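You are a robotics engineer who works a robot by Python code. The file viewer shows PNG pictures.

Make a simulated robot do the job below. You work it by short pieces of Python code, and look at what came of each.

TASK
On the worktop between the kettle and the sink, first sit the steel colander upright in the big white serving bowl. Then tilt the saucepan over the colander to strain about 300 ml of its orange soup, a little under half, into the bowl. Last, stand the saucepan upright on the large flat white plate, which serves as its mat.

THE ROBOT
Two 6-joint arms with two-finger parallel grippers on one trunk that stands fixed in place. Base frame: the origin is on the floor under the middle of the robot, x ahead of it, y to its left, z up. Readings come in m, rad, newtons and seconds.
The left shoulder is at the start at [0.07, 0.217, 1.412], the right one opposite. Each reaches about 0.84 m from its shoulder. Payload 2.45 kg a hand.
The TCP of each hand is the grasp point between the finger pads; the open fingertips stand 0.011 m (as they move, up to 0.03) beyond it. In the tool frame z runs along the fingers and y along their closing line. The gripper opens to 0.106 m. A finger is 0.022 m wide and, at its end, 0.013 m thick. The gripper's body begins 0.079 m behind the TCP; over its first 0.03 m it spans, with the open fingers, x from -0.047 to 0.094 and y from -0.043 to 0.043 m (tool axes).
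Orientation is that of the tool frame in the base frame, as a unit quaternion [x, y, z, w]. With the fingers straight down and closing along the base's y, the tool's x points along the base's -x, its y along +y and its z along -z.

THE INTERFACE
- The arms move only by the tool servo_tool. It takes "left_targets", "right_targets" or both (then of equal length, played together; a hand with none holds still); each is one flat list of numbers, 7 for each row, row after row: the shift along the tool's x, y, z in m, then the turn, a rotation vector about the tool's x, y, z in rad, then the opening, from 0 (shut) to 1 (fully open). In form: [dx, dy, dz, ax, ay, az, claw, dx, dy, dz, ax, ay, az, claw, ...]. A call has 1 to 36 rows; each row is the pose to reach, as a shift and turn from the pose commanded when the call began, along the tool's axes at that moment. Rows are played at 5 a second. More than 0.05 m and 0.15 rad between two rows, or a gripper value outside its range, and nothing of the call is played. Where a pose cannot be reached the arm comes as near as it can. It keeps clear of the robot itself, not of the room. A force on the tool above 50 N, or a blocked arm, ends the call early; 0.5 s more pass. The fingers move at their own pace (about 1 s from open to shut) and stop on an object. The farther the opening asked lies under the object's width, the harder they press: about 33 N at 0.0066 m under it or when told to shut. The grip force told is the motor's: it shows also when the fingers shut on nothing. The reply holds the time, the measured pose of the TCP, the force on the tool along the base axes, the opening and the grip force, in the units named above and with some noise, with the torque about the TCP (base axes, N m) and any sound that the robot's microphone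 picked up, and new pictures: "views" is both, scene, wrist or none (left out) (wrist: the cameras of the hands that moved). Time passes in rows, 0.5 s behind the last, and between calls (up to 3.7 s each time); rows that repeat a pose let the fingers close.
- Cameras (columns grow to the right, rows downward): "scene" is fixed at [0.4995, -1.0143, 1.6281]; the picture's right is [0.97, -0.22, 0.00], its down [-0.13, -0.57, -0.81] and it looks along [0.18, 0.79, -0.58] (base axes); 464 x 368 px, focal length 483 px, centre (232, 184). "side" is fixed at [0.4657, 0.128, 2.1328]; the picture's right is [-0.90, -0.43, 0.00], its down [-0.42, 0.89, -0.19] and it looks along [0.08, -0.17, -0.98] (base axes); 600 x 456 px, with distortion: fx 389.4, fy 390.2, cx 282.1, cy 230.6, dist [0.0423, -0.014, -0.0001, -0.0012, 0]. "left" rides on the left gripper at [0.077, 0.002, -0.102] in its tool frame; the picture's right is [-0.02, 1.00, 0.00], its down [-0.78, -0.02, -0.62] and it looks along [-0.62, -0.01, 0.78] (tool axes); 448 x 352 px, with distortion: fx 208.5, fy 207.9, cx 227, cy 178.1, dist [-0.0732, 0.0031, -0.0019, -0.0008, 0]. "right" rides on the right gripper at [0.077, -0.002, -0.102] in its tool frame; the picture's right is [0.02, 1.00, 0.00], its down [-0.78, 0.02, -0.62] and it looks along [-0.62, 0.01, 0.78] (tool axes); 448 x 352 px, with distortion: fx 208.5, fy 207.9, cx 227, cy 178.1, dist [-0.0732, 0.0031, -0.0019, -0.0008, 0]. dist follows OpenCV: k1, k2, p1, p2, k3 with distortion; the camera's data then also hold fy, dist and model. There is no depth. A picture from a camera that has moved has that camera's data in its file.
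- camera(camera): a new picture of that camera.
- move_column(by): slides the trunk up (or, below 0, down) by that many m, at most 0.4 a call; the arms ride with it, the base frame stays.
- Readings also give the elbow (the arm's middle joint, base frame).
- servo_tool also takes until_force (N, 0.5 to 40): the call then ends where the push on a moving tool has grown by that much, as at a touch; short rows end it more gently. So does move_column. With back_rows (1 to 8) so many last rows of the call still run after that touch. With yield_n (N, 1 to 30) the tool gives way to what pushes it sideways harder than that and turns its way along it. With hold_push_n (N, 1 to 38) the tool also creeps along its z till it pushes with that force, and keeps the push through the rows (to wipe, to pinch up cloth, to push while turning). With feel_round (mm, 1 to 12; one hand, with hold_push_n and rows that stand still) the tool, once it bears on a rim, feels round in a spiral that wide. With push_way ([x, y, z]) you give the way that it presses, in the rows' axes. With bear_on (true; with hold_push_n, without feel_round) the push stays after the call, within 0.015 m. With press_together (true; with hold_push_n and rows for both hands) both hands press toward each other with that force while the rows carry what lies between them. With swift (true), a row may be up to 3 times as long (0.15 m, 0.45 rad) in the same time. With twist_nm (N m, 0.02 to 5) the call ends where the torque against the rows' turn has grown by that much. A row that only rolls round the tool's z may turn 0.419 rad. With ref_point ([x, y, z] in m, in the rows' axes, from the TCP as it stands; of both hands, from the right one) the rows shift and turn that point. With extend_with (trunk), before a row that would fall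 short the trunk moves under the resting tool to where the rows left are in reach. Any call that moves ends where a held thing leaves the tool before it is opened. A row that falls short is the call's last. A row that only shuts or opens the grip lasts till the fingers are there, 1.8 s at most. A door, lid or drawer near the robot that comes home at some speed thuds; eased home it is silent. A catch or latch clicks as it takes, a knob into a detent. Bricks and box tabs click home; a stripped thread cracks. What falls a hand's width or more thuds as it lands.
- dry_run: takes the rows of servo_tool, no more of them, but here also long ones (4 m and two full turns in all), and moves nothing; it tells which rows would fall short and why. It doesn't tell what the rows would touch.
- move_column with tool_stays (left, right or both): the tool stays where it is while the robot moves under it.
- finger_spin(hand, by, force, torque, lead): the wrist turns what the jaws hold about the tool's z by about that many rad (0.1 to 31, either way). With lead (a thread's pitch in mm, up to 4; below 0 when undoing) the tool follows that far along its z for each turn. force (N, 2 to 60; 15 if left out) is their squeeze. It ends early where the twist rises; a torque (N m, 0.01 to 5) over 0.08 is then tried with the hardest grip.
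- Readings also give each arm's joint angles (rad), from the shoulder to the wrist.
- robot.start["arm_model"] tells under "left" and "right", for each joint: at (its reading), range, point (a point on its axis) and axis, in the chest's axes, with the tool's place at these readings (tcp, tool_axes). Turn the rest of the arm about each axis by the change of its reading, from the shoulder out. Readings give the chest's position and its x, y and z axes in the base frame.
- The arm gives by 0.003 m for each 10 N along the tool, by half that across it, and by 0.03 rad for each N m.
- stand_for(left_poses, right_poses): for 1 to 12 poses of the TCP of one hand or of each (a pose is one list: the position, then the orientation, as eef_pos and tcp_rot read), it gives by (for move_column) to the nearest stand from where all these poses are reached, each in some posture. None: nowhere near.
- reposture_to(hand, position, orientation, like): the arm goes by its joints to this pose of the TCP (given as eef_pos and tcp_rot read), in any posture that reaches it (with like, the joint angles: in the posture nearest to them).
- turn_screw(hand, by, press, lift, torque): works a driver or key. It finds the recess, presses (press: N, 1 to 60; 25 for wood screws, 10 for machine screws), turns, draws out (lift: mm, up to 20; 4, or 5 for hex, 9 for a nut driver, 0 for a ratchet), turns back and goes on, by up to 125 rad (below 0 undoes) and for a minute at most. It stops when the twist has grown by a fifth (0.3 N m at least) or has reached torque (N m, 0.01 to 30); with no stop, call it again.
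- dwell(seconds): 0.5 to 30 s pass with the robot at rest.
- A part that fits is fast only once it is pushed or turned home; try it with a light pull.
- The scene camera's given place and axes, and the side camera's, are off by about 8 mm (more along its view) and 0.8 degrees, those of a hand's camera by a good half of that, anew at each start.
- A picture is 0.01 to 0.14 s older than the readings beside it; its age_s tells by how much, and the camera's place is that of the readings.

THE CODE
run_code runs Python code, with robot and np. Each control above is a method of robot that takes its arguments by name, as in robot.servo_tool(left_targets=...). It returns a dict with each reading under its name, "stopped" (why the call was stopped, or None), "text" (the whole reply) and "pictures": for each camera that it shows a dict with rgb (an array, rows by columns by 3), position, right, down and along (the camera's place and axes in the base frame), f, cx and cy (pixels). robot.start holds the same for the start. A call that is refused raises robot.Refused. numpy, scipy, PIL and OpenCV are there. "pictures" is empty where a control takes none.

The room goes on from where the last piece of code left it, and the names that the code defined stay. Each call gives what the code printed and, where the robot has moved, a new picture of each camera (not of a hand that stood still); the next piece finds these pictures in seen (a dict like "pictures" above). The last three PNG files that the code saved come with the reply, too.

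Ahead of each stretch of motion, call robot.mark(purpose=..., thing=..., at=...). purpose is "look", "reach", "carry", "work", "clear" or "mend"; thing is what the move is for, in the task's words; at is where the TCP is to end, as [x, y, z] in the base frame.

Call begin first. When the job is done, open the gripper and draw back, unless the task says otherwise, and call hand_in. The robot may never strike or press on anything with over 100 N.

Request:
begin()

```text
The code runs in /workdir/runs/start0.
t: 0.0
left_eef_pos: [0.6417, 0.2152, 1.152]
left_tcp_rot: [0.0, 1.0, 0.001, -0.001]
left_ft_force: [0.7, -0.4, -0.1]
left_torque: [0.02, 0.0, 0.02]
left_width: 0.1062
left_grip_force: 0.1
left_joint angles: [0.958, 0.002, 0.0, 1.037, 0.002, -1.991, 0.0]
left_elbow: [0.3297, 0.2167, 1.2664]
right_eef_pos: [0.4481, -0.6683, 1.1507]
right_tcp_rot: [-0.001, 1.0, 0.001, -0.001]
right_ft_force: [0.8, -0.2, -0.4]
right_torque: [-0.01, 0.03, -0.02]
right_width: 0.106
right_grip_force: 0.0
right_joint angles: [0.702, 1.026, 0.0, 0.878, 0.74, -1.815, -0.599]
right_elbow: [0.1946, -0.4711, 1.3131]
trunk travel left (down, up): [-0.884, 0.056]
chest position: [0.0044, -0.0016, 1.4122]
chest axes: [[1.0, 0.0, -0.0035], [0.0, 1.0, 0.0016], [0.0035, -0.0016, 1.0]]
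at 0 s; pictures: scene, right, left, side
```

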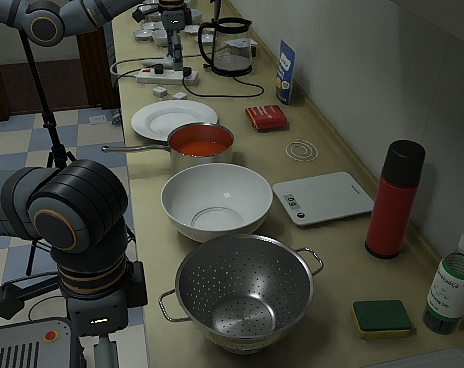

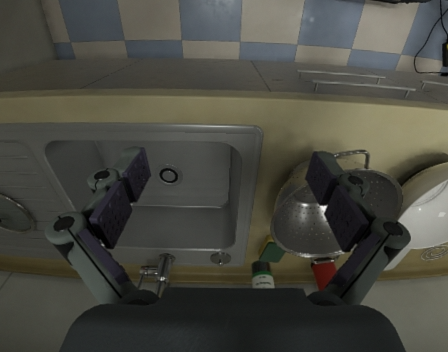

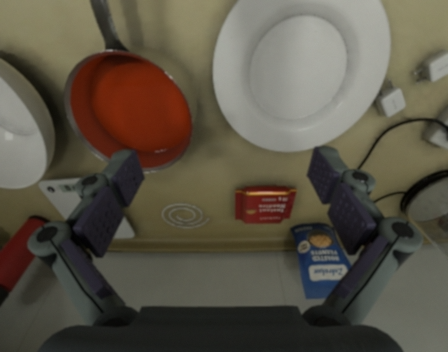

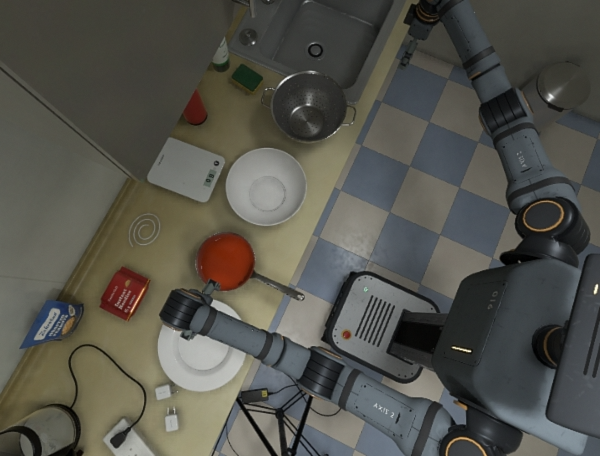

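```python
import cv2, json
from PIL import Image
S=robot.start
print(S.keys())
print(S['arm_model'])
for k,p in S['pictures'].items():
    print(k,{a:(b if a!='rgb' else b.shape) for a,b in p.items()})
def up(p,name,box=None,s=3):
    im=Image.fromarray(p['rgb'])
    if box: im=im.crop(box)
    im=im.resize((im.width*s,im.height*s),Image.BICUBIC); im.save(name)
P0=S['pictures']
up(P0['scene'],'a.png');up(P0['side'],'b.png',(120,40,400,400),4);up(P0['left'],'c.png')
```

```text
dict_keys(['stopped', 'text', 't', 'left_eef_pos', 'left_tcp_rot', 'left_ft_force', 'left_torque', 'left_width', 'left_grip_force', 'left_joint angles', 'left_elbow', 'right_eef_pos', 'right_tcp_rot', 'right_ft_force', 'right_torque', 'right_width', 'right_grip_force', 'right_joint angles', 'right_elbow', 'trunk travel left (down, up)', 'chest position', 'chest axes', 'pictures', 'arm_model'])
{'left': {'at': [0.95784, 0.00157, 0.0, 1.03603, 0.00175, -1.99142, -0.00017], 'range': [[-1.15192, 2.96706], [-0.40143, 2.56563], [0.0, 0.0], [0.03491, 2.51327], [-2.86234, 2.86234], [-2.00713, 0.95993], [-3.00197, 3.00197]], 'point': [[0.0651, 0.1499, 0.0004], [0.0651, 0.2189, 0.0003], [0.1383, 0.219, -0.0508], [0.326, 0.2191, -0.1458], [0.4322, 0.2193, -0.13], [0.6318, 0.2196, -0.0393], [0.6321, 0.2195, -0.0943]], 'axis': [[0.0, -1.0, 0.0016], [0.5725, 0.0013, 0.8199], [0.0, 0.0, 0.0], [0.0013, -1.0, 0.0007], [-0.9104, -0.0015, -0.4138], [0.0006, -1.0, 0.0022], [-0.0061, 0.0022, 1.0]], 'slides': [False, False, False, False, False, False, False], 'tcp': [0.6331, 0.2191, -0.2563], 'tool_axes': [[-1.0, -0.0005, -0.006], [-0.0005, 1.0, -0.0022], [0.0061, -0.0022, -1.0]]}, 'right': {'at': [0.7011, 1.02625, 0.0, 0.87877, 0.74037, -1.81567, -0.59865], 'range': [[-1.15192, 2.96706], [-0.40143, 2.56563], [0.0, 0.0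], [0.03491, 2.51327], [-2.86234, 2.86234], [-2.00713, 0.95993], [-3.00197, 3.00197]], 'point': [[0.0651, -0.1454, 0.0009], [0.0651, -0.2145, 0.001], [0.095, -0.2909, -0.0341], [0.1875, -0.4692, -0.0969], [0.2633, -0.545, -0.0925], [0.4389, -0.6646, -0.0382], [0.4392, -0.6647, -0.0932]], 'axis': [[0.0, -1.0, 0.0016], [-0.7619, -0.001, -0.6477], [0.0, 0.0, 0.0], [-0.554, -0.517, 0.6525], [0.8007, -0.5455, 0.2477], [-0.5628, -0.8266, -0.0013], [0.0052, -0.002, -1.0]], 'slides': [False, False, False, False, False, False, False], 'tcp': [0.44, -0.665, -0.2552], 'tool_axes': [[-1.0, -0.0009, -0.0052], [-0.0009, 1.0, -0.002], [0.0052, -0.002, -1.0]]}}
scene {'position': array([ 0.4995, -1.0143,  1.6281]), 'right': array([ 0.9746, -0.2238,  0.    ]), 'down': array([-0.1309, -0.5699, -0.8112]), 'along': array([ 0.1815,  0.7906, -0.5848]), 'f': 483.0, 'cx': 232.0, 'cy': 184.0, 'age_s': 0.048, 'rgb': (368, 464, 3)}
right {'position': array([ 0.3711, -0.6709,  1.2535]), 'right': array([-2.370e-02,  9.997e-01,  1.000e-04]), 'down': array([0.7835, 0.0185, 0.6212]), 'along': array([ 0.621 ,  0.0148, -0.7837]), 'f': 208.5, 'cx': 227.0, 'cy': 178.1, 'fy': 207.9, 'dist': array([-0.0732,  0.0031, -0.0019, -0.0008,  0.    ]), 'model': 'radial', 'age_s': 0.032, 'rgb': (352, 448, 3)}
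left {'position': array([0.5637, 0.2168, 1.2534]), 'right': array([0.0211, 0.9998, 0.001 ]), 'down': array([ 0.784 , -0.0173,  0.6206]), 'along': array([ 0.6205, -0.0123, -0.7842]), 'f': 208.5, 'cx': 227.0, 'cy': 178.1, 'fy': 207.9, 'dist': array([-0.0732,  0.0031, -0.0019, -0.0008,  0.    ]), 'model': 'radial', 'age_s': 0.049, 'rgb': (352, 448, 3)}
side {'position': array([0.4657, 0.128 , 2.1328]), 'right': array([-0.9033, -0.4291,  0.    ]), 'down': array([-0.4212,  0.8866, -0.1914]), 'along': array([ 0.0821, -0.1729, -0.9815]), 'f': 389.4, 'cx': 282.1, 'cy': 230.6, 'fy': 390.2, 'dist': array([ 0.0423, -0.014 , -0.0001, -0.0012,  0.    ]), 'model': 'radial', 'age_s': 0.042, 'rgb': (456, 600, 3)}
at 0 s; pictures: a.png, b.png, c.png
```

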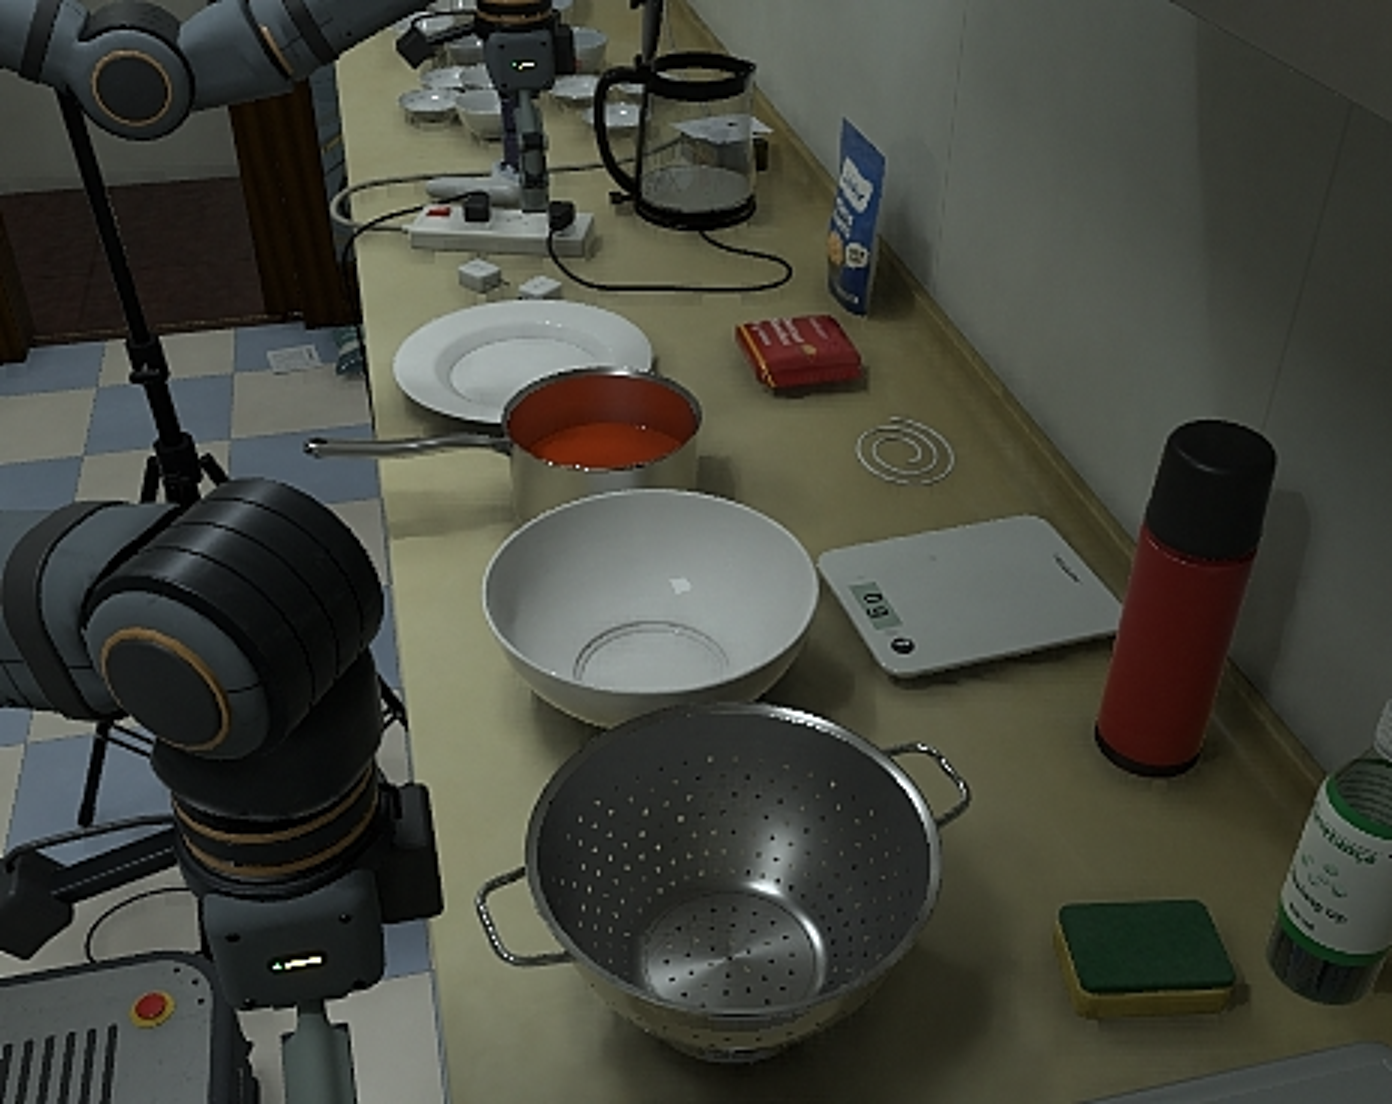

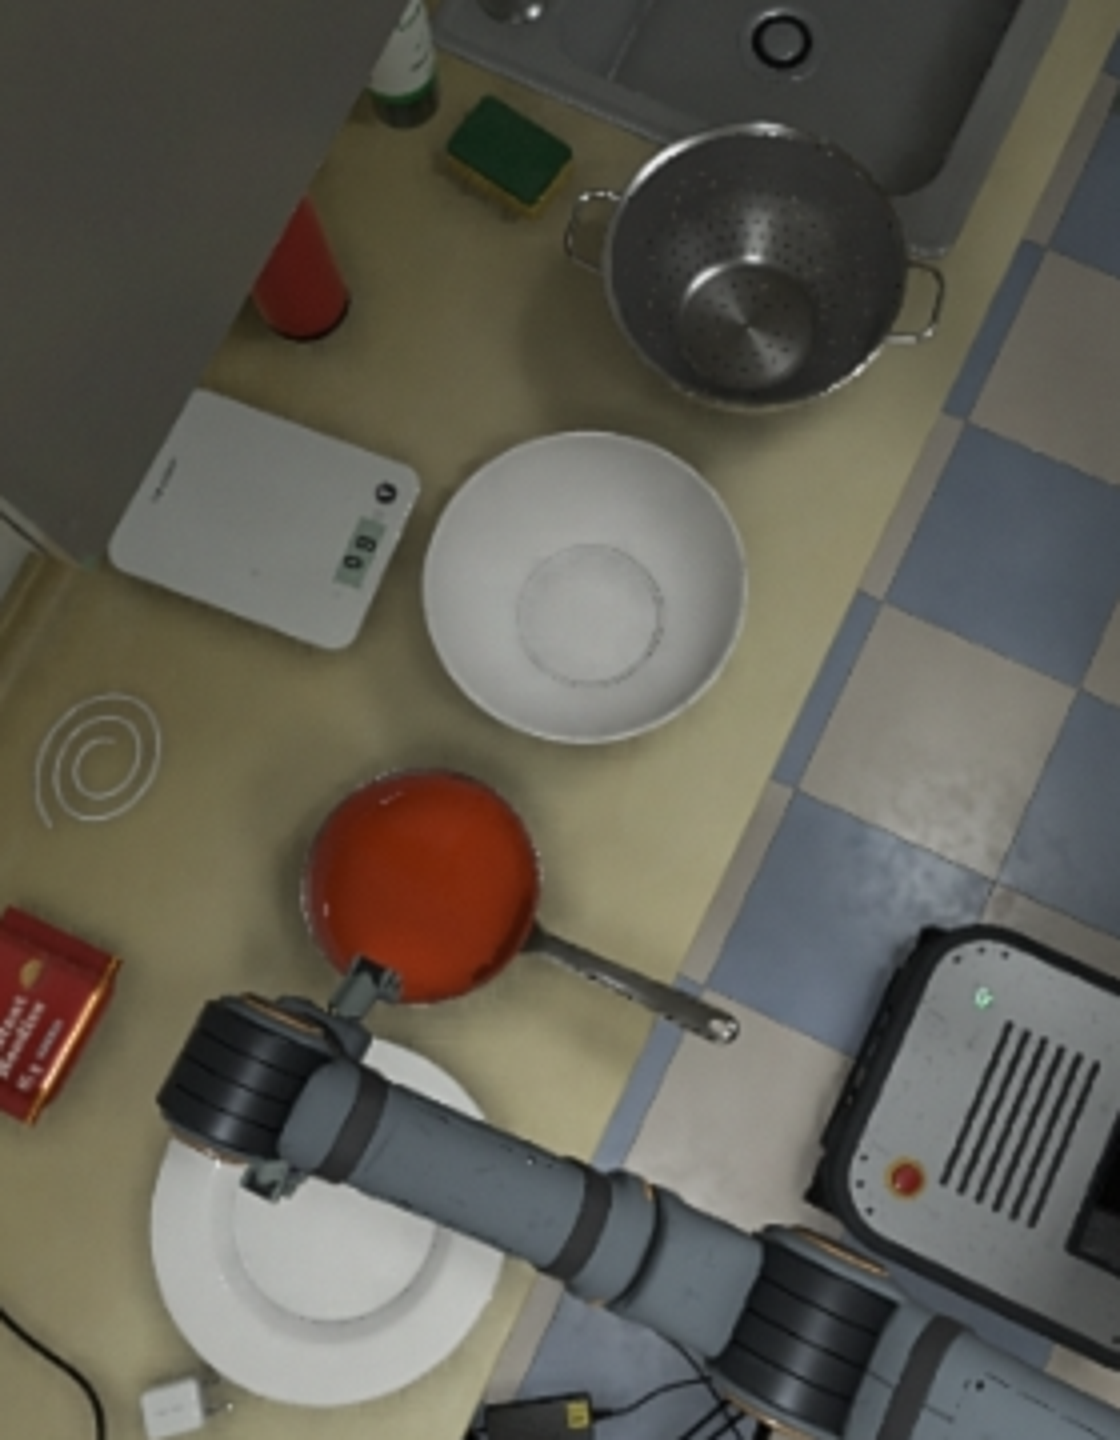

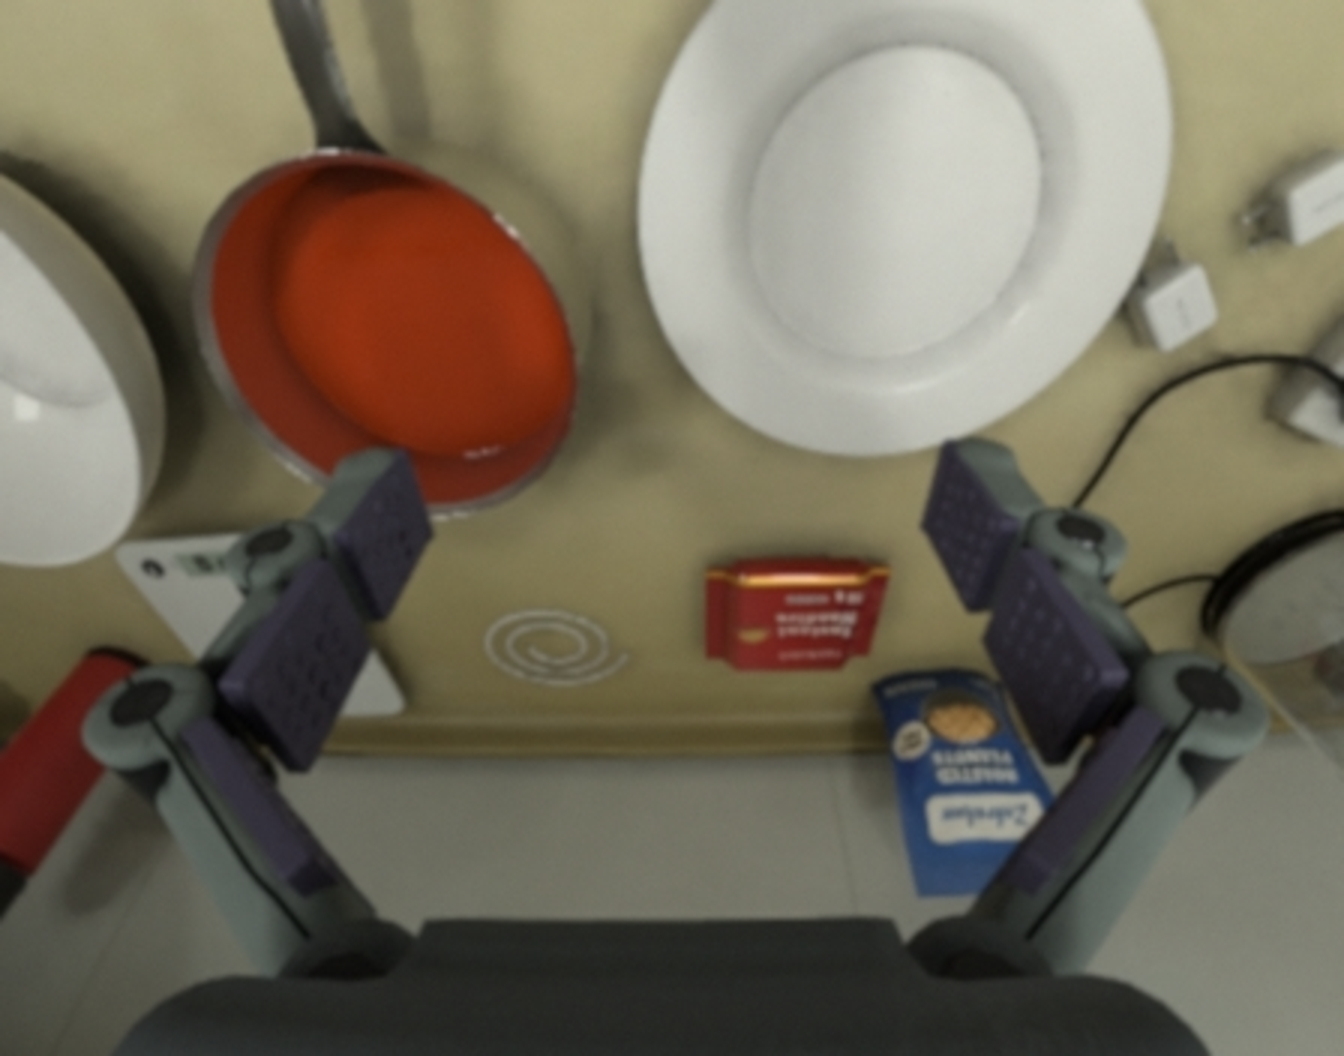

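```python
from scipy.spatial.transform import Rotation as Ro, Slerp
from scipy.optimize import least_squares
def Kd(p):
    K=np.array([[p['f'],0,p['cx']],[0,p.get('fy',p['f']),p['cy']],[0,0,1.]])
    return K,np.array(p.get('dist',np.zeros(5)),float)
def Rc(p): return np.array([p['right'],p['down'],p['along']])
def proj(p,X):
    X=np.atleast_2d(X); K,d=Kd(p)
    c=(X-p['position'])@Rc(p).T
    x=c[:,0]/c[:,2];y=c[:,1]/c[:,2];r2=x*x+y*y
    g=1+d[0]*r2+d[1]*r2**2
    xd=x*g+2*d[2]*x*y+d[3]*(r2+2*x*x); yd=y*g+d[2]*(r2+2*y*y)+2*d[3]*x*y
    return np.c_[K[0,0]*xd+K[0,2],K[1,1]*yd+K[1,2]]
def ray(p,uv):
    K,d=Kd(p)
    n=cv2.undistortPointsIter(np.array(uv,float).reshape(-1,1,2),K,d,None,None,(3,100,1e-9)).reshape(-1,2)
    v=np.c_[n,np.ones(len(n))]@Rc(p)
    return v/np.linalg.norm(v,axis=1,keepdims=True)
def onz(p,uv,z):
    v=ray(p,uv); t=(z-p['position'][2])/v[:,2]
    return p['position']+v*t[:,None]
def tri(obs):
    A=np.zeros((3,3));b=np.zeros(3)
    for p,uv in obs:
        v=ray(p,uv)[0];M=np.eye(3)-np.outer(v,v);A+=M;b+=M@p['position']
    X=np.linalg.solve(A,b)
    return X,[np.round(proj(p,X)[0]-uv,1) for p,uv in obs]
def avg(cam,n=6):
    ps=[robot.camera(camera=cam)['pictures'][cam] for i in range(n)]
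    p=dict(ps[0]); p['rgb']=np.mean([q['rgb'].astype(float) for q in ps],0).round().astype(np.uint8)
    for k in('position','right','down','along'): p[k]=np.mean([q[k] for q in ps],0)
    return p
from PIL import ImageDraw
def view(p,name,box=None,s=4,curves=[],gamma=0.8,grid=True):
    a=(255*(p['rgb']/255.)**gamma).astype(np.uint8)
    im=Image.fromarray(a)
    if box is None: box=(0,0,im.width,im.height)
    im=im.crop(box); im=im.resize((im.width*s,im.height*s),Image.BICUBIC)
    d=ImageDraw.Draw(im)
    f=lambda u,v:((u+.5-box[0])*s,(v+.5-box[1])*s)
    if grid:
        st=10 if s>=5 else 20
        for u in range(-(-box[0]//st)*st,box[2],st):
            x,_=f(u,0); d.line([(x,0),(x,8)],fill='yellow'); d.text((x+2,8),str(u),fill='yellow')
            for v in range(-(-box[1]//st)*st,box[3],st):
                x,y=f(u,v); d.ellipse([x-1,y-1,x+1,y+1],fill='cyan')
        for v in range(-(-box[1]//st)*st,box[3],st):
            _,y=f(0,v); d.line([(0,y),(8,y)],fill='yellow'); d.text((10,y-5),str(v),fill='yellow')
    for X,c in curves:
        for u,v in proj(p,X):
            x,y=f(u,v); d.ellipse([x-1.2,y-1.2,x+1.2,y+1.2],fill=c)
    im.save(name)
A0={c:avg(c) for c in['scene','side','left','right']}
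view(A0['scene'],'a.png',(145,220,340,368),7)
view(A0['side'],'b.png',(215,60,365,235),7)
view(A0['right'],'c.png',(255,135,448,290),7)
```

```text
at 0 s; pictures: a.png, b.png, c.png
```

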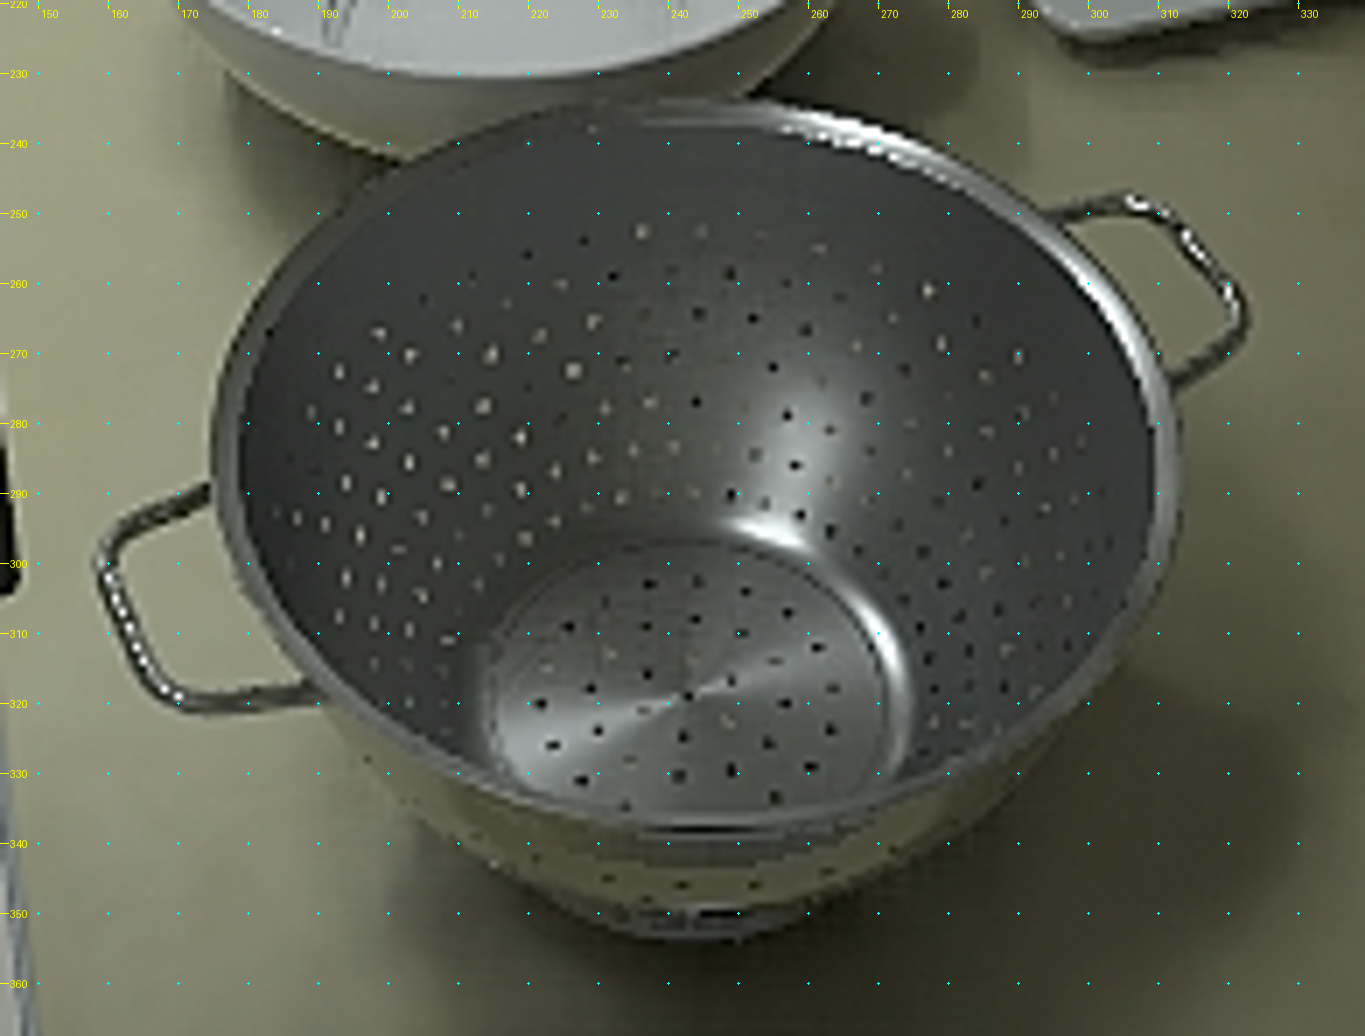

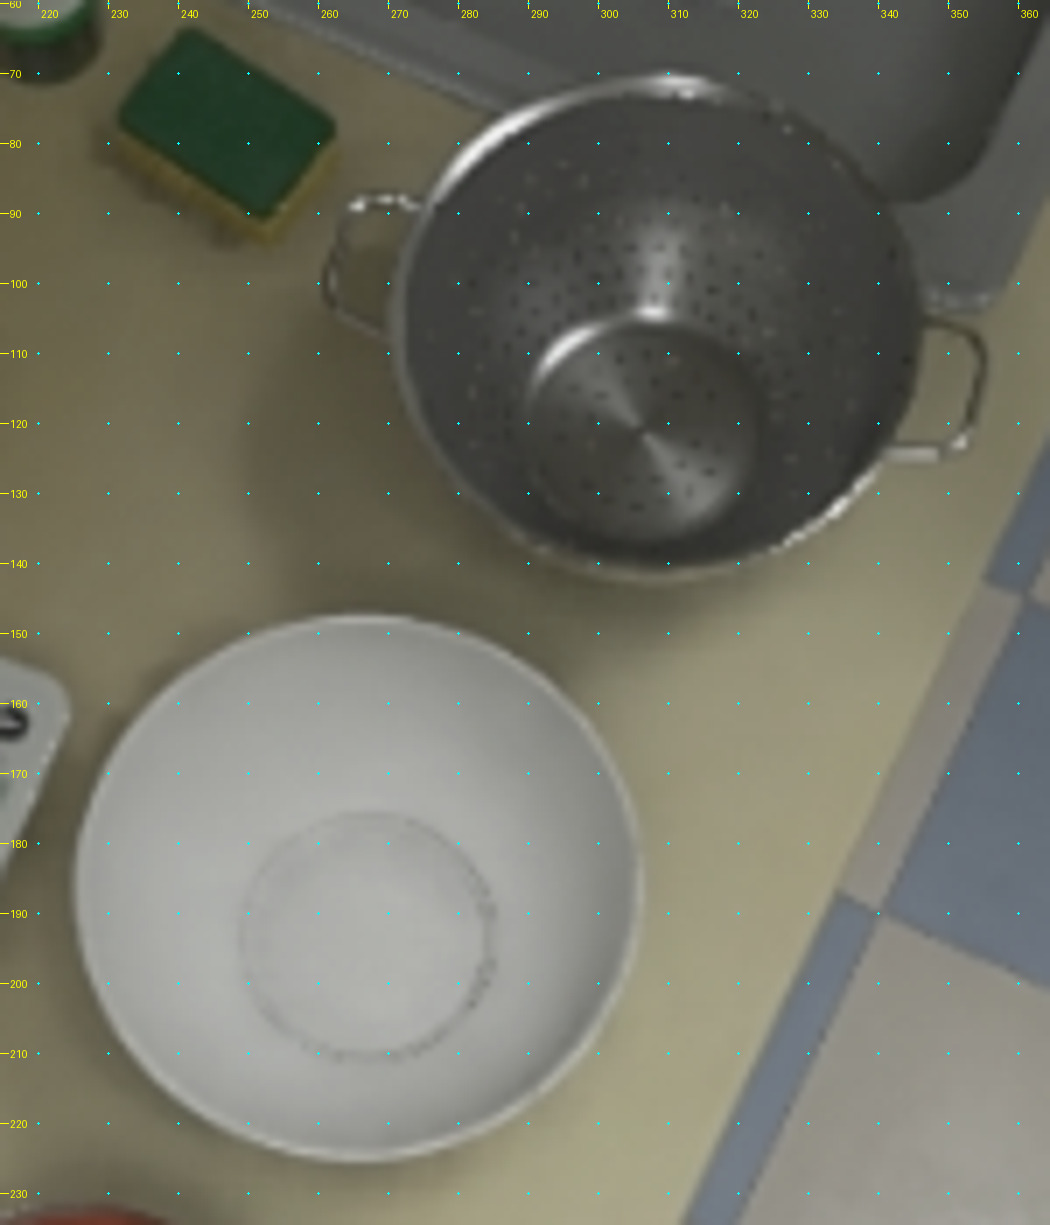

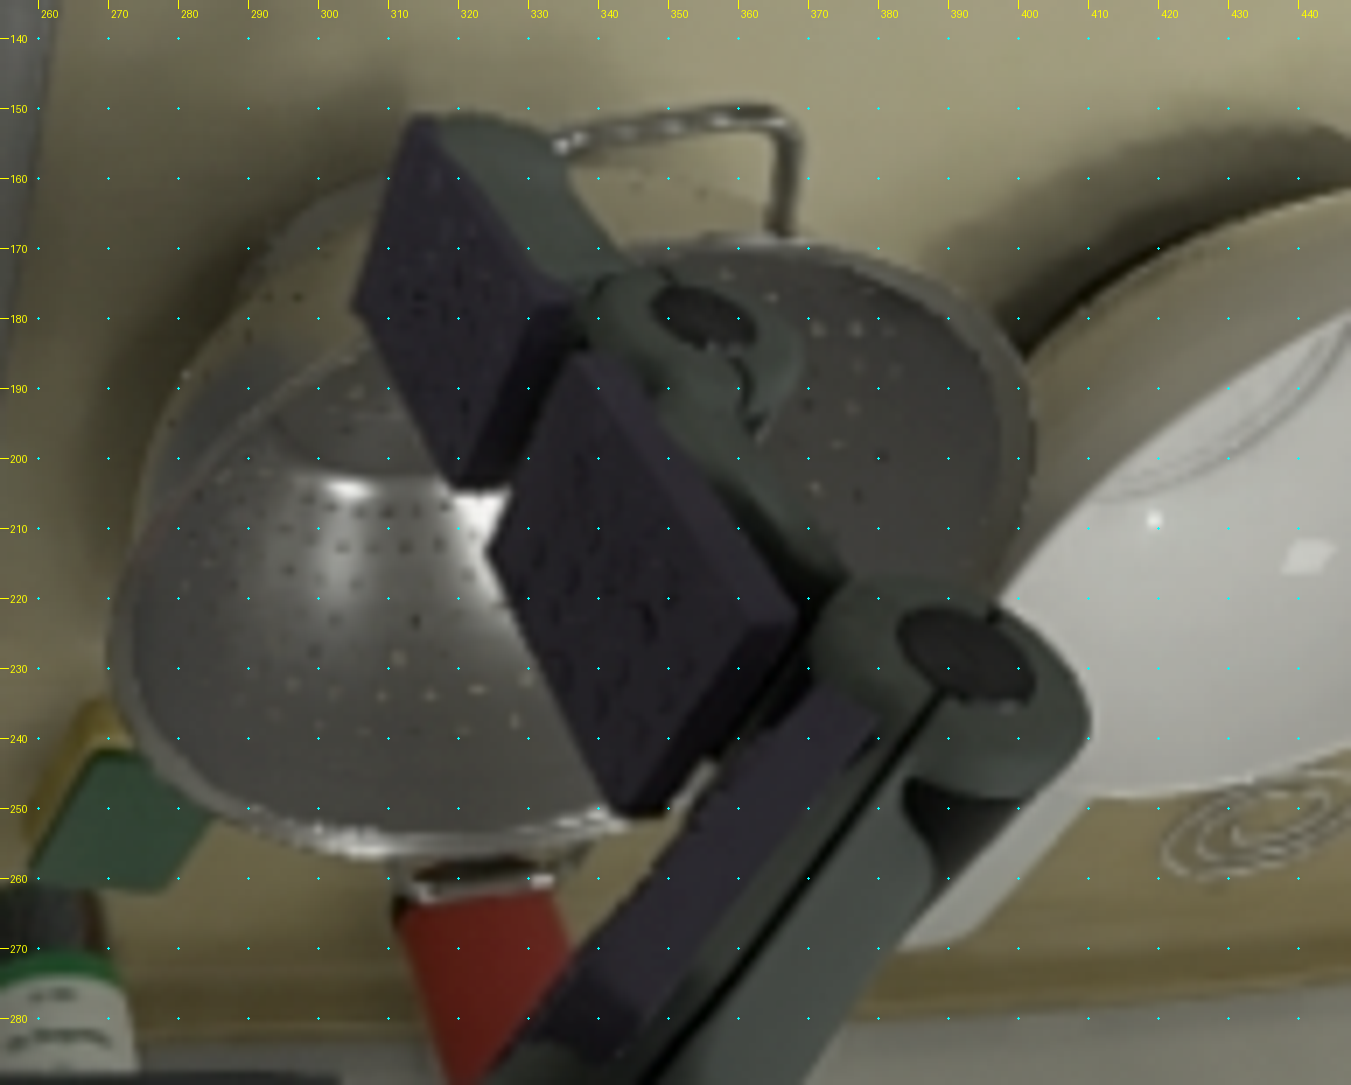

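```python
view(A0['scene'],'a.png',(95,90,290,245),7)
view(A0['side'],'b.png',(150,225,315,400),7)
view(A0['left'],'c.png',(0,0,210,195),6)
```

```text
at 0 s; pictures: a.png, b.png, c.png
```

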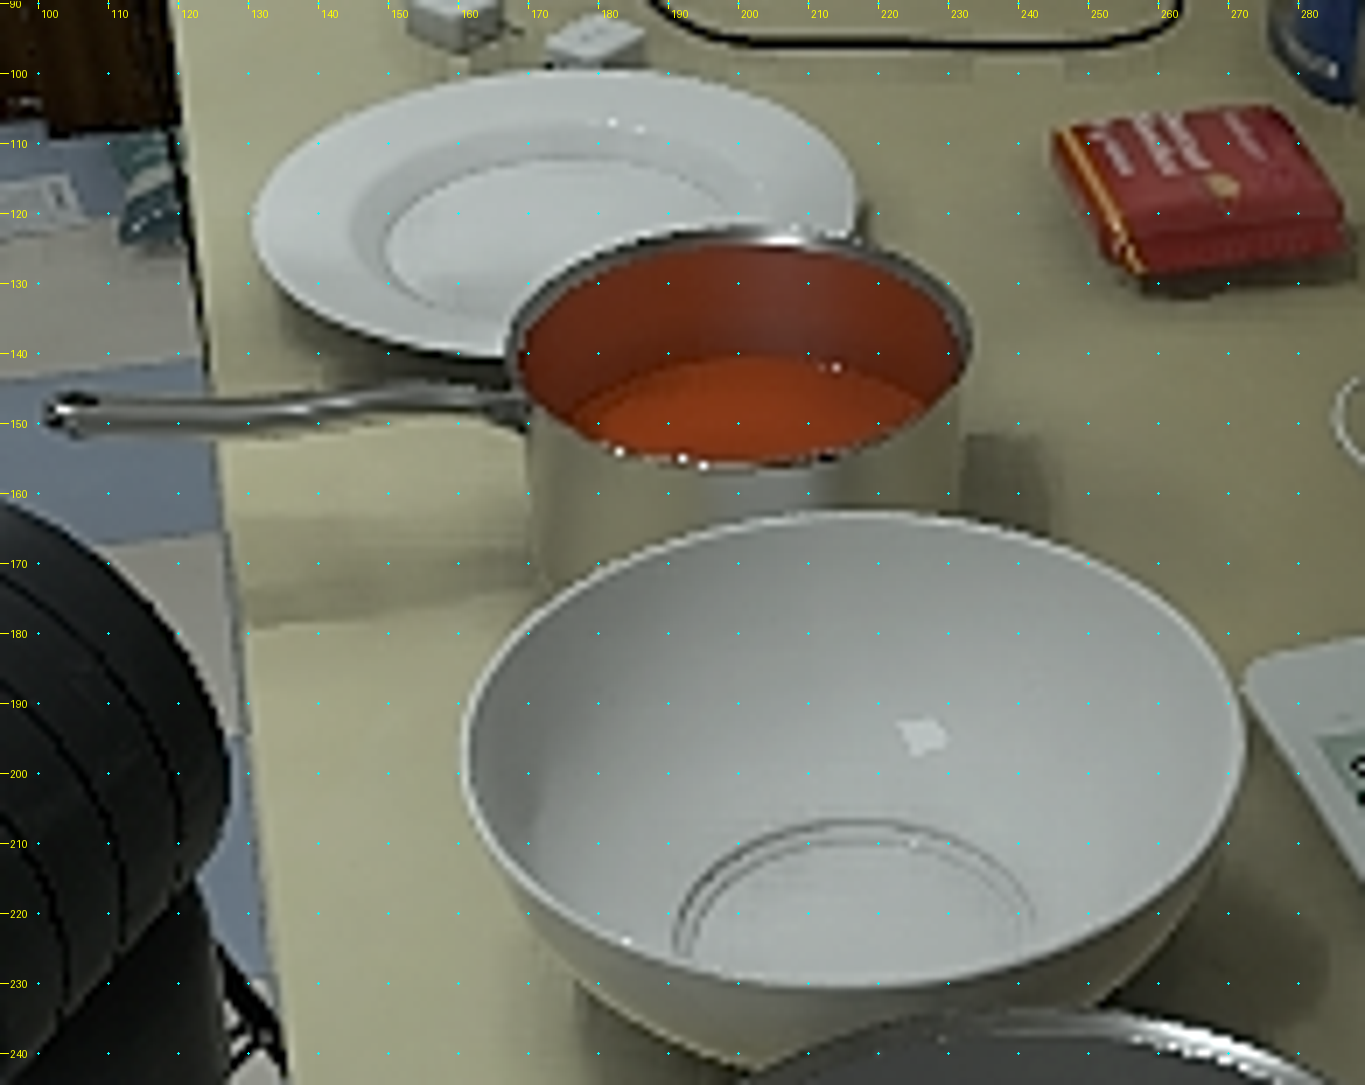

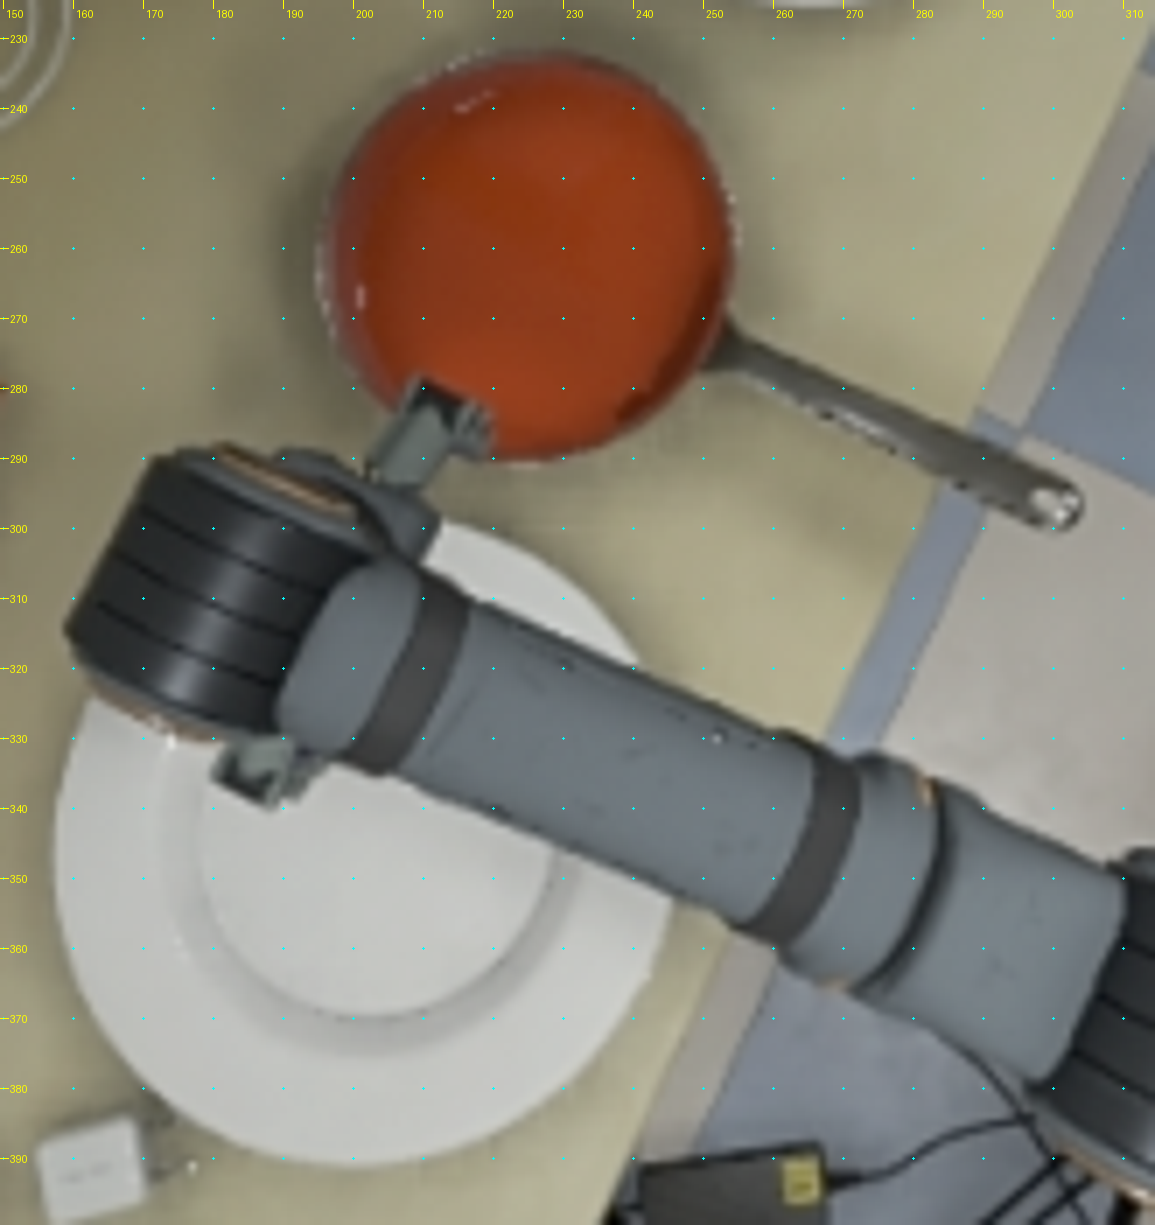

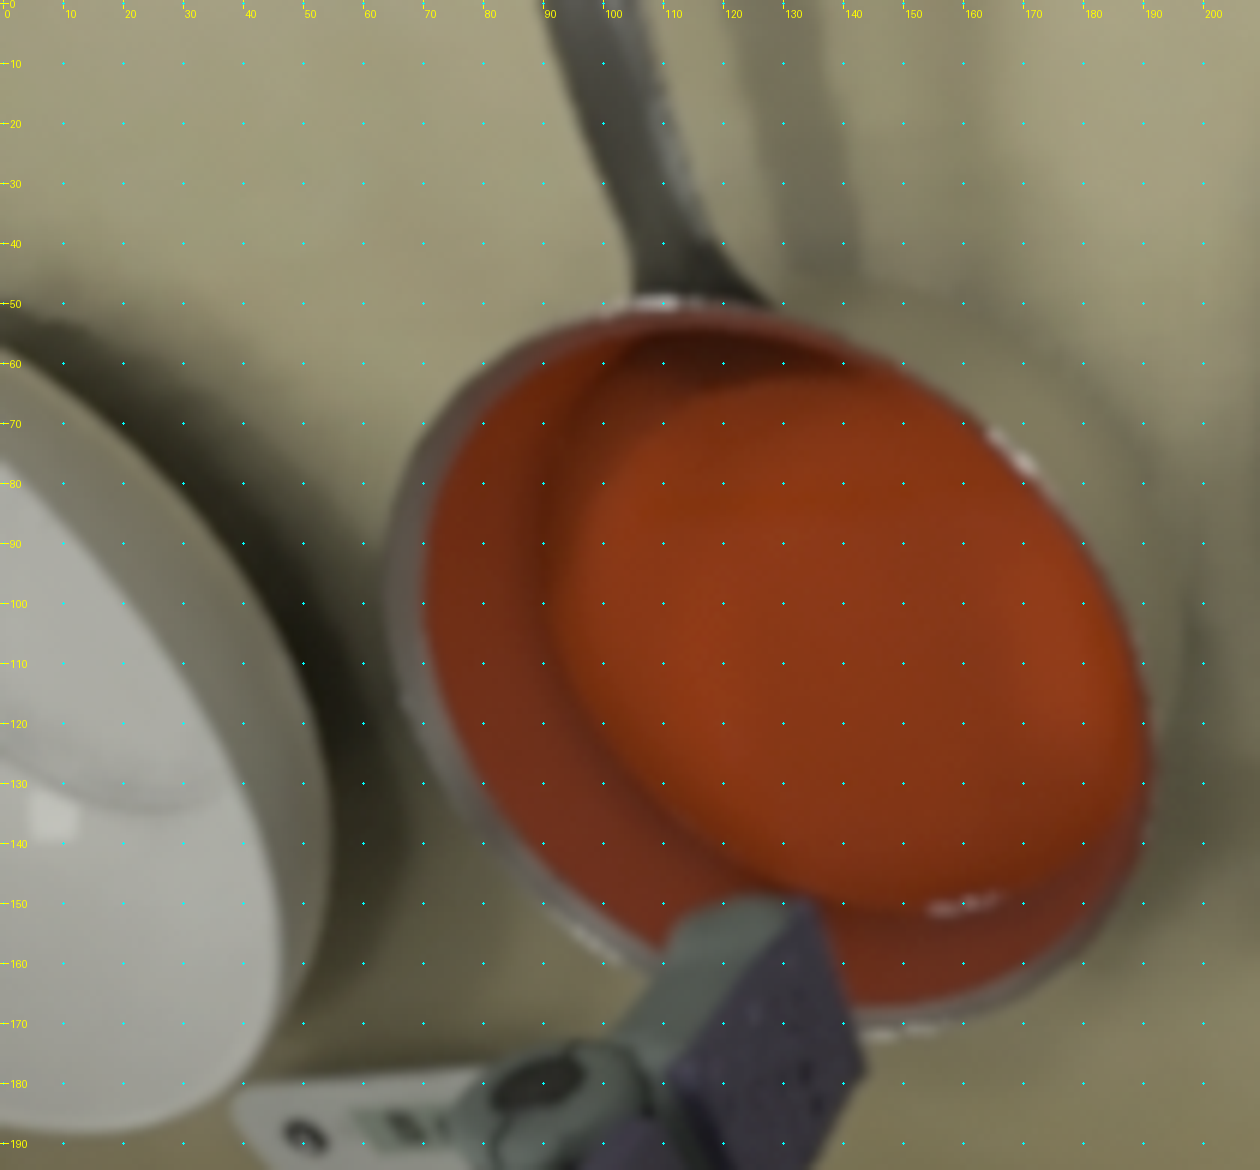

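```python
def Z(pts,b,s): return np.array(pts,float).reshape(-1,2)/s+np.array(b)-.5
circ={
'col':[('scene',Z([(211,450),(230,350),(300,245),(400,165),(520,115),(660,97),(800,105),(920,142),(1040,210),(1130,305),(1172,390),(1183,470),(1165,570),(1100,675),(1000,762),(850,828),(700,842),(550,820),(420,765),(320,695),(245,595)],(145,220),7)),
 ('side',Z([(390,310),(405,235),(450,160),(520,108),(600,80),(680,75),(780,105),(870,180),(915,270),(920,350),(888,455),(830,520),(750,565),(660,582),(560,562),(470,500),(410,410)],(215,60),7)),
 ('right',Z([(107,650),(130,560),(200,465),(290,385),(640,243),(740,232),(850,245),(950,290),(1015,360),(1035,440),(1020,540),(600,830),(500,853),(400,859),(300,847),(200,810),(130,740)],(255,135),7))],
'bowl':[('side',Z([(74,890),(95,780),(170,680),(260,630),(360,613),(470,635),(570,705),(630,800),(643,890),(620,1000),(550,1095),(450,1150),(360,1163),(250,1143),(150,1075),(92,980)],(215,60),7)),
 ('scene',Z([(461,745),(490,665),(580,585),(700,532),(860,510),(1000,527),(1130,580),(1215,655),(1245,735),(1215,830),(1130,910),(1000,968),(850,989),(700,972),(580,920),(495,840)],(95,90),7)),
 ('left',Z([(0,462),(100,570),(190,700),(255,830),(281,960),(265,1050),(200,1110),(90,1133),(0,1122)],(0,0),6)),
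 ('right',Z([(1345,315),(1250,368),(1150,445),(1060,530),(1005,590),(1100,797),(1200,792),(1340,750)],(255,135),7))],
'pan':[('scene',Z([(505,360),(530,305),(600,255),(680,230),(760,224),(850,238),(930,275),(972,335),(955,390),(890,440),(820,463),(740,469),(650,461),(570,433),(520,395)],(95,90),7)),
 ('side',Z([(316,260),(335,180),(385,105),(460,58),(540,48),(630,75),(700,140),(738,230),(728,315),(680,395),(610,445),(530,462),(380,405),(335,340)],(150,225),7)),
 ('left',Z([(385,590),(400,490),(450,405),(540,335),(650,296),(770,308),(880,355),(990,428),(1080,535),(1135,650),(1157,770),(1135,890),(1070,975),(980,1022),(880,1040),(600,955),(500,865),(425,750)],(0,0),6))],
'soup':[('left',Z([(555,600),(575,510),(630,440),(720,390),(820,375),(590,720),(660,810),(750,875),(880,910),(1000,893),(1090,850)],(0,0),6)),
 ('scene',Z([(570,410),(620,380),(690,361),(760,356),(840,366),(900,388),(930,405)],(95,90),7))],
'plate':[('scene',Z([(252,228),(280,170),(360,115),(470,80),(590,68),(700,80),(800,120),(855,185),(300,298),(400,342),(490,356)],(95,90),7)),
 ('side',Z([(55,850),(65,760),(88,700),(70,950),(130,1060),(230,1138),(360,1167),(490,1140),(600,1060),(660,950),(672,900),(450,520),(550,570),(635,655)],(150,225),7)),
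 ('left',Z([(640,220),(660,100),(712,0),(660,330),(730,412),(860,456),(1060,380),(1130,285),(1170,150),(1145,0)],(0,0),3))],
'well':[('left',Z([(750,215),(790,110),(900,45),(1000,80),(1042,180),(1000,290),(880,357),(790,320)],(0,0),3)),
 ('side',Z([(202,860),(240,950),(370,1015),(490,965),(550,860)],(150,225),7)),
 ('scene',Z([(385,245),(430,195),(570,157),(690,180),(430,305)],(95,90),7))],
'bowlbot':[('side',Z([(240,935),(275,850),(365,812),(455,850),(493,940),(455,1025),(370,1060),(280,1025)],(215,60),7)),
 ('scene',Z([(675,935),(720,865),(850,821),(970,850),(1035,915)],(95,90),7))],
}
pts={
'btn':[('scene',Z((902,645),(0,0),3)),('side',Z((385,493),(120,40),4)),('left',Z((305,1137),(0,0),6))],
'colbot':[('scene',Z((688,696),(145,220),7)),('side',Z((643,430),(215,60),7))],
'hend':[('scene',Z((44,413),(95,90),7)),('side',Z((1082,515),(150,225),7))],
'plug':[('scene',Z((540,287),(0,0),3)),('side',Z((92,1170),(150,225),7)),('left',Z((1178,305),(0,0),3))],
'spir':[('scene',Z((905,452),(0,0),3)),('side',Z((102,760),(120,40),4)),('left',Z((553,647),(0,0),3))],
}
c0={'col':[.63,-.37,1.0,.11],'bowl':[.65,-.15,.95,.12],'pan':[.65,.08,.95,.085],'soup':[.65,.08,.9,.08],'plate':[.6,.33,.88,.13],'well':[.6,.33,.87,.08],'bowlbot':[.65,-.15,.87,.05]}
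def adj(p,d):
    q=dict(p);R=Ro.from_rotvec(d[3:]).as_matrix()
    q['position']=p['position']+d[:3]
    for k in('right','down','along'): q[k]=R@p[k]
    return q
th=np.linspace(0,2*np.pi,361)
def ring(c,n=None):
    t=th if n is None else np.linspace(0,2*np.pi,n)
    return np.c_[c[0]+c[3]*np.cos(t),c[1]+c[3]*np.sin(t),c[2]+0*t]
def curve_res(p,X,uv):
    q=proj(p,X); out=[]
    for w in uv:
        i=np.argmin(((q[:-1]-w)**2).sum(1)); t=q[i+1]-q[i]; t/=np.linalg.norm(t)+1e-12
        e=w-q[i]; out.append(e[0]*t[1]-e[1]*t[0])
    return np.array(out)
cams=['scene','side','left','right']
def unpack(x):
    C={c:adj(A0[c],x[6*i:6*i+6]) for i,c in enumerate(cams)};o=24
    cs={k:x[o+4*i:o+4*i+4] for i,k in enumerate(circ)};o+=4*len(circ)
    ps={k:x[o+3*i:o+3*i+3] for i,k in enumerate(pts)}
    return C,cs,ps
def res(x):
    C,cs,ps=unpack(x);r=[]
    for i,c in enumerate(cams):
        k=1 if i<2 else .55
        r+=list(x[6*i:6*i+3]/(.006*k))+list(x[6*i+3:6*i+6]/(.009*k))
    for k,o in circ.items():
        for c,uv in o: r+=list(curve_res(C[c],ring(cs[k]),uv)/(.6 if k not in('soup','bowlbot') else 1.5))
    for k,o in pts.items():
        for c,uv in o: r+=list((proj(C[c],ps[k])-uv)[0]/.8)
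    return np.array(r)
x0=np.r_[np.zeros(24),np.concatenate([c0[k] for k in circ]),np.concatenate([tri([(A0[c],uv[0]) for c,uv in o])[0] for o in pts.values()])]
sol=least_squares(res,x0,loss='soft_l1',x_scale=.01)
C,cs,ps=unpack(sol.x)
np.set_printoptions(precision=4,suppress=True,linewidth=150)
print(sol.x[:24].reshape(4,6),np.sqrt(np.mean(sol.fun**2)))
for k in cs:print(k,cs[k])
for k in ps:print(k,ps[k])
cur=[(ring(c,70),'lime') for c in cs.values()]
view(C['scene'],'a.png',(90,80,340,368),4,cur)
view(C['left'],'b.png',None,3,cur)
```

```text
[[ 0.0025 -0.0034  0.0088 -0.0065 -0.0004 -0.0055]
 [ 0.0038 -0.0033 -0.0009  0.0013  0.0046  0.0014]
 [ 0.0003 -0.0002 -0.0044 -0.0038  0.0006  0.0005]
 [-0.0024  0.0025  0.0016  0.0032  0.009   0.0033]] 0.6683498135668573
col [ 0.6549 -0.4624  1.0112  0.1196]
bowl [ 0.665  -0.1795  0.9879  0.1238]
pan [0.6752 0.0778 0.9792 0.0885]
soup [0.6803 0.0762 0.9315 0.0732]
plate [0.634  0.3259 0.9126 0.1337]
well [0.6335 0.3257 0.8947 0.0764]
bowlbot [ 0.6648 -0.181   0.9026  0.0596]
btn [ 0.8606 -0.201   0.9074]
colbot [ 0.6544 -0.4634  0.9082]
hend [0.4176 0.0764 0.9844]
plug [0.6746 0.4951 0.9062]
spir [0.9704 0.0953 0.8883]
at 0 s; pictures: a.png, b.png
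```

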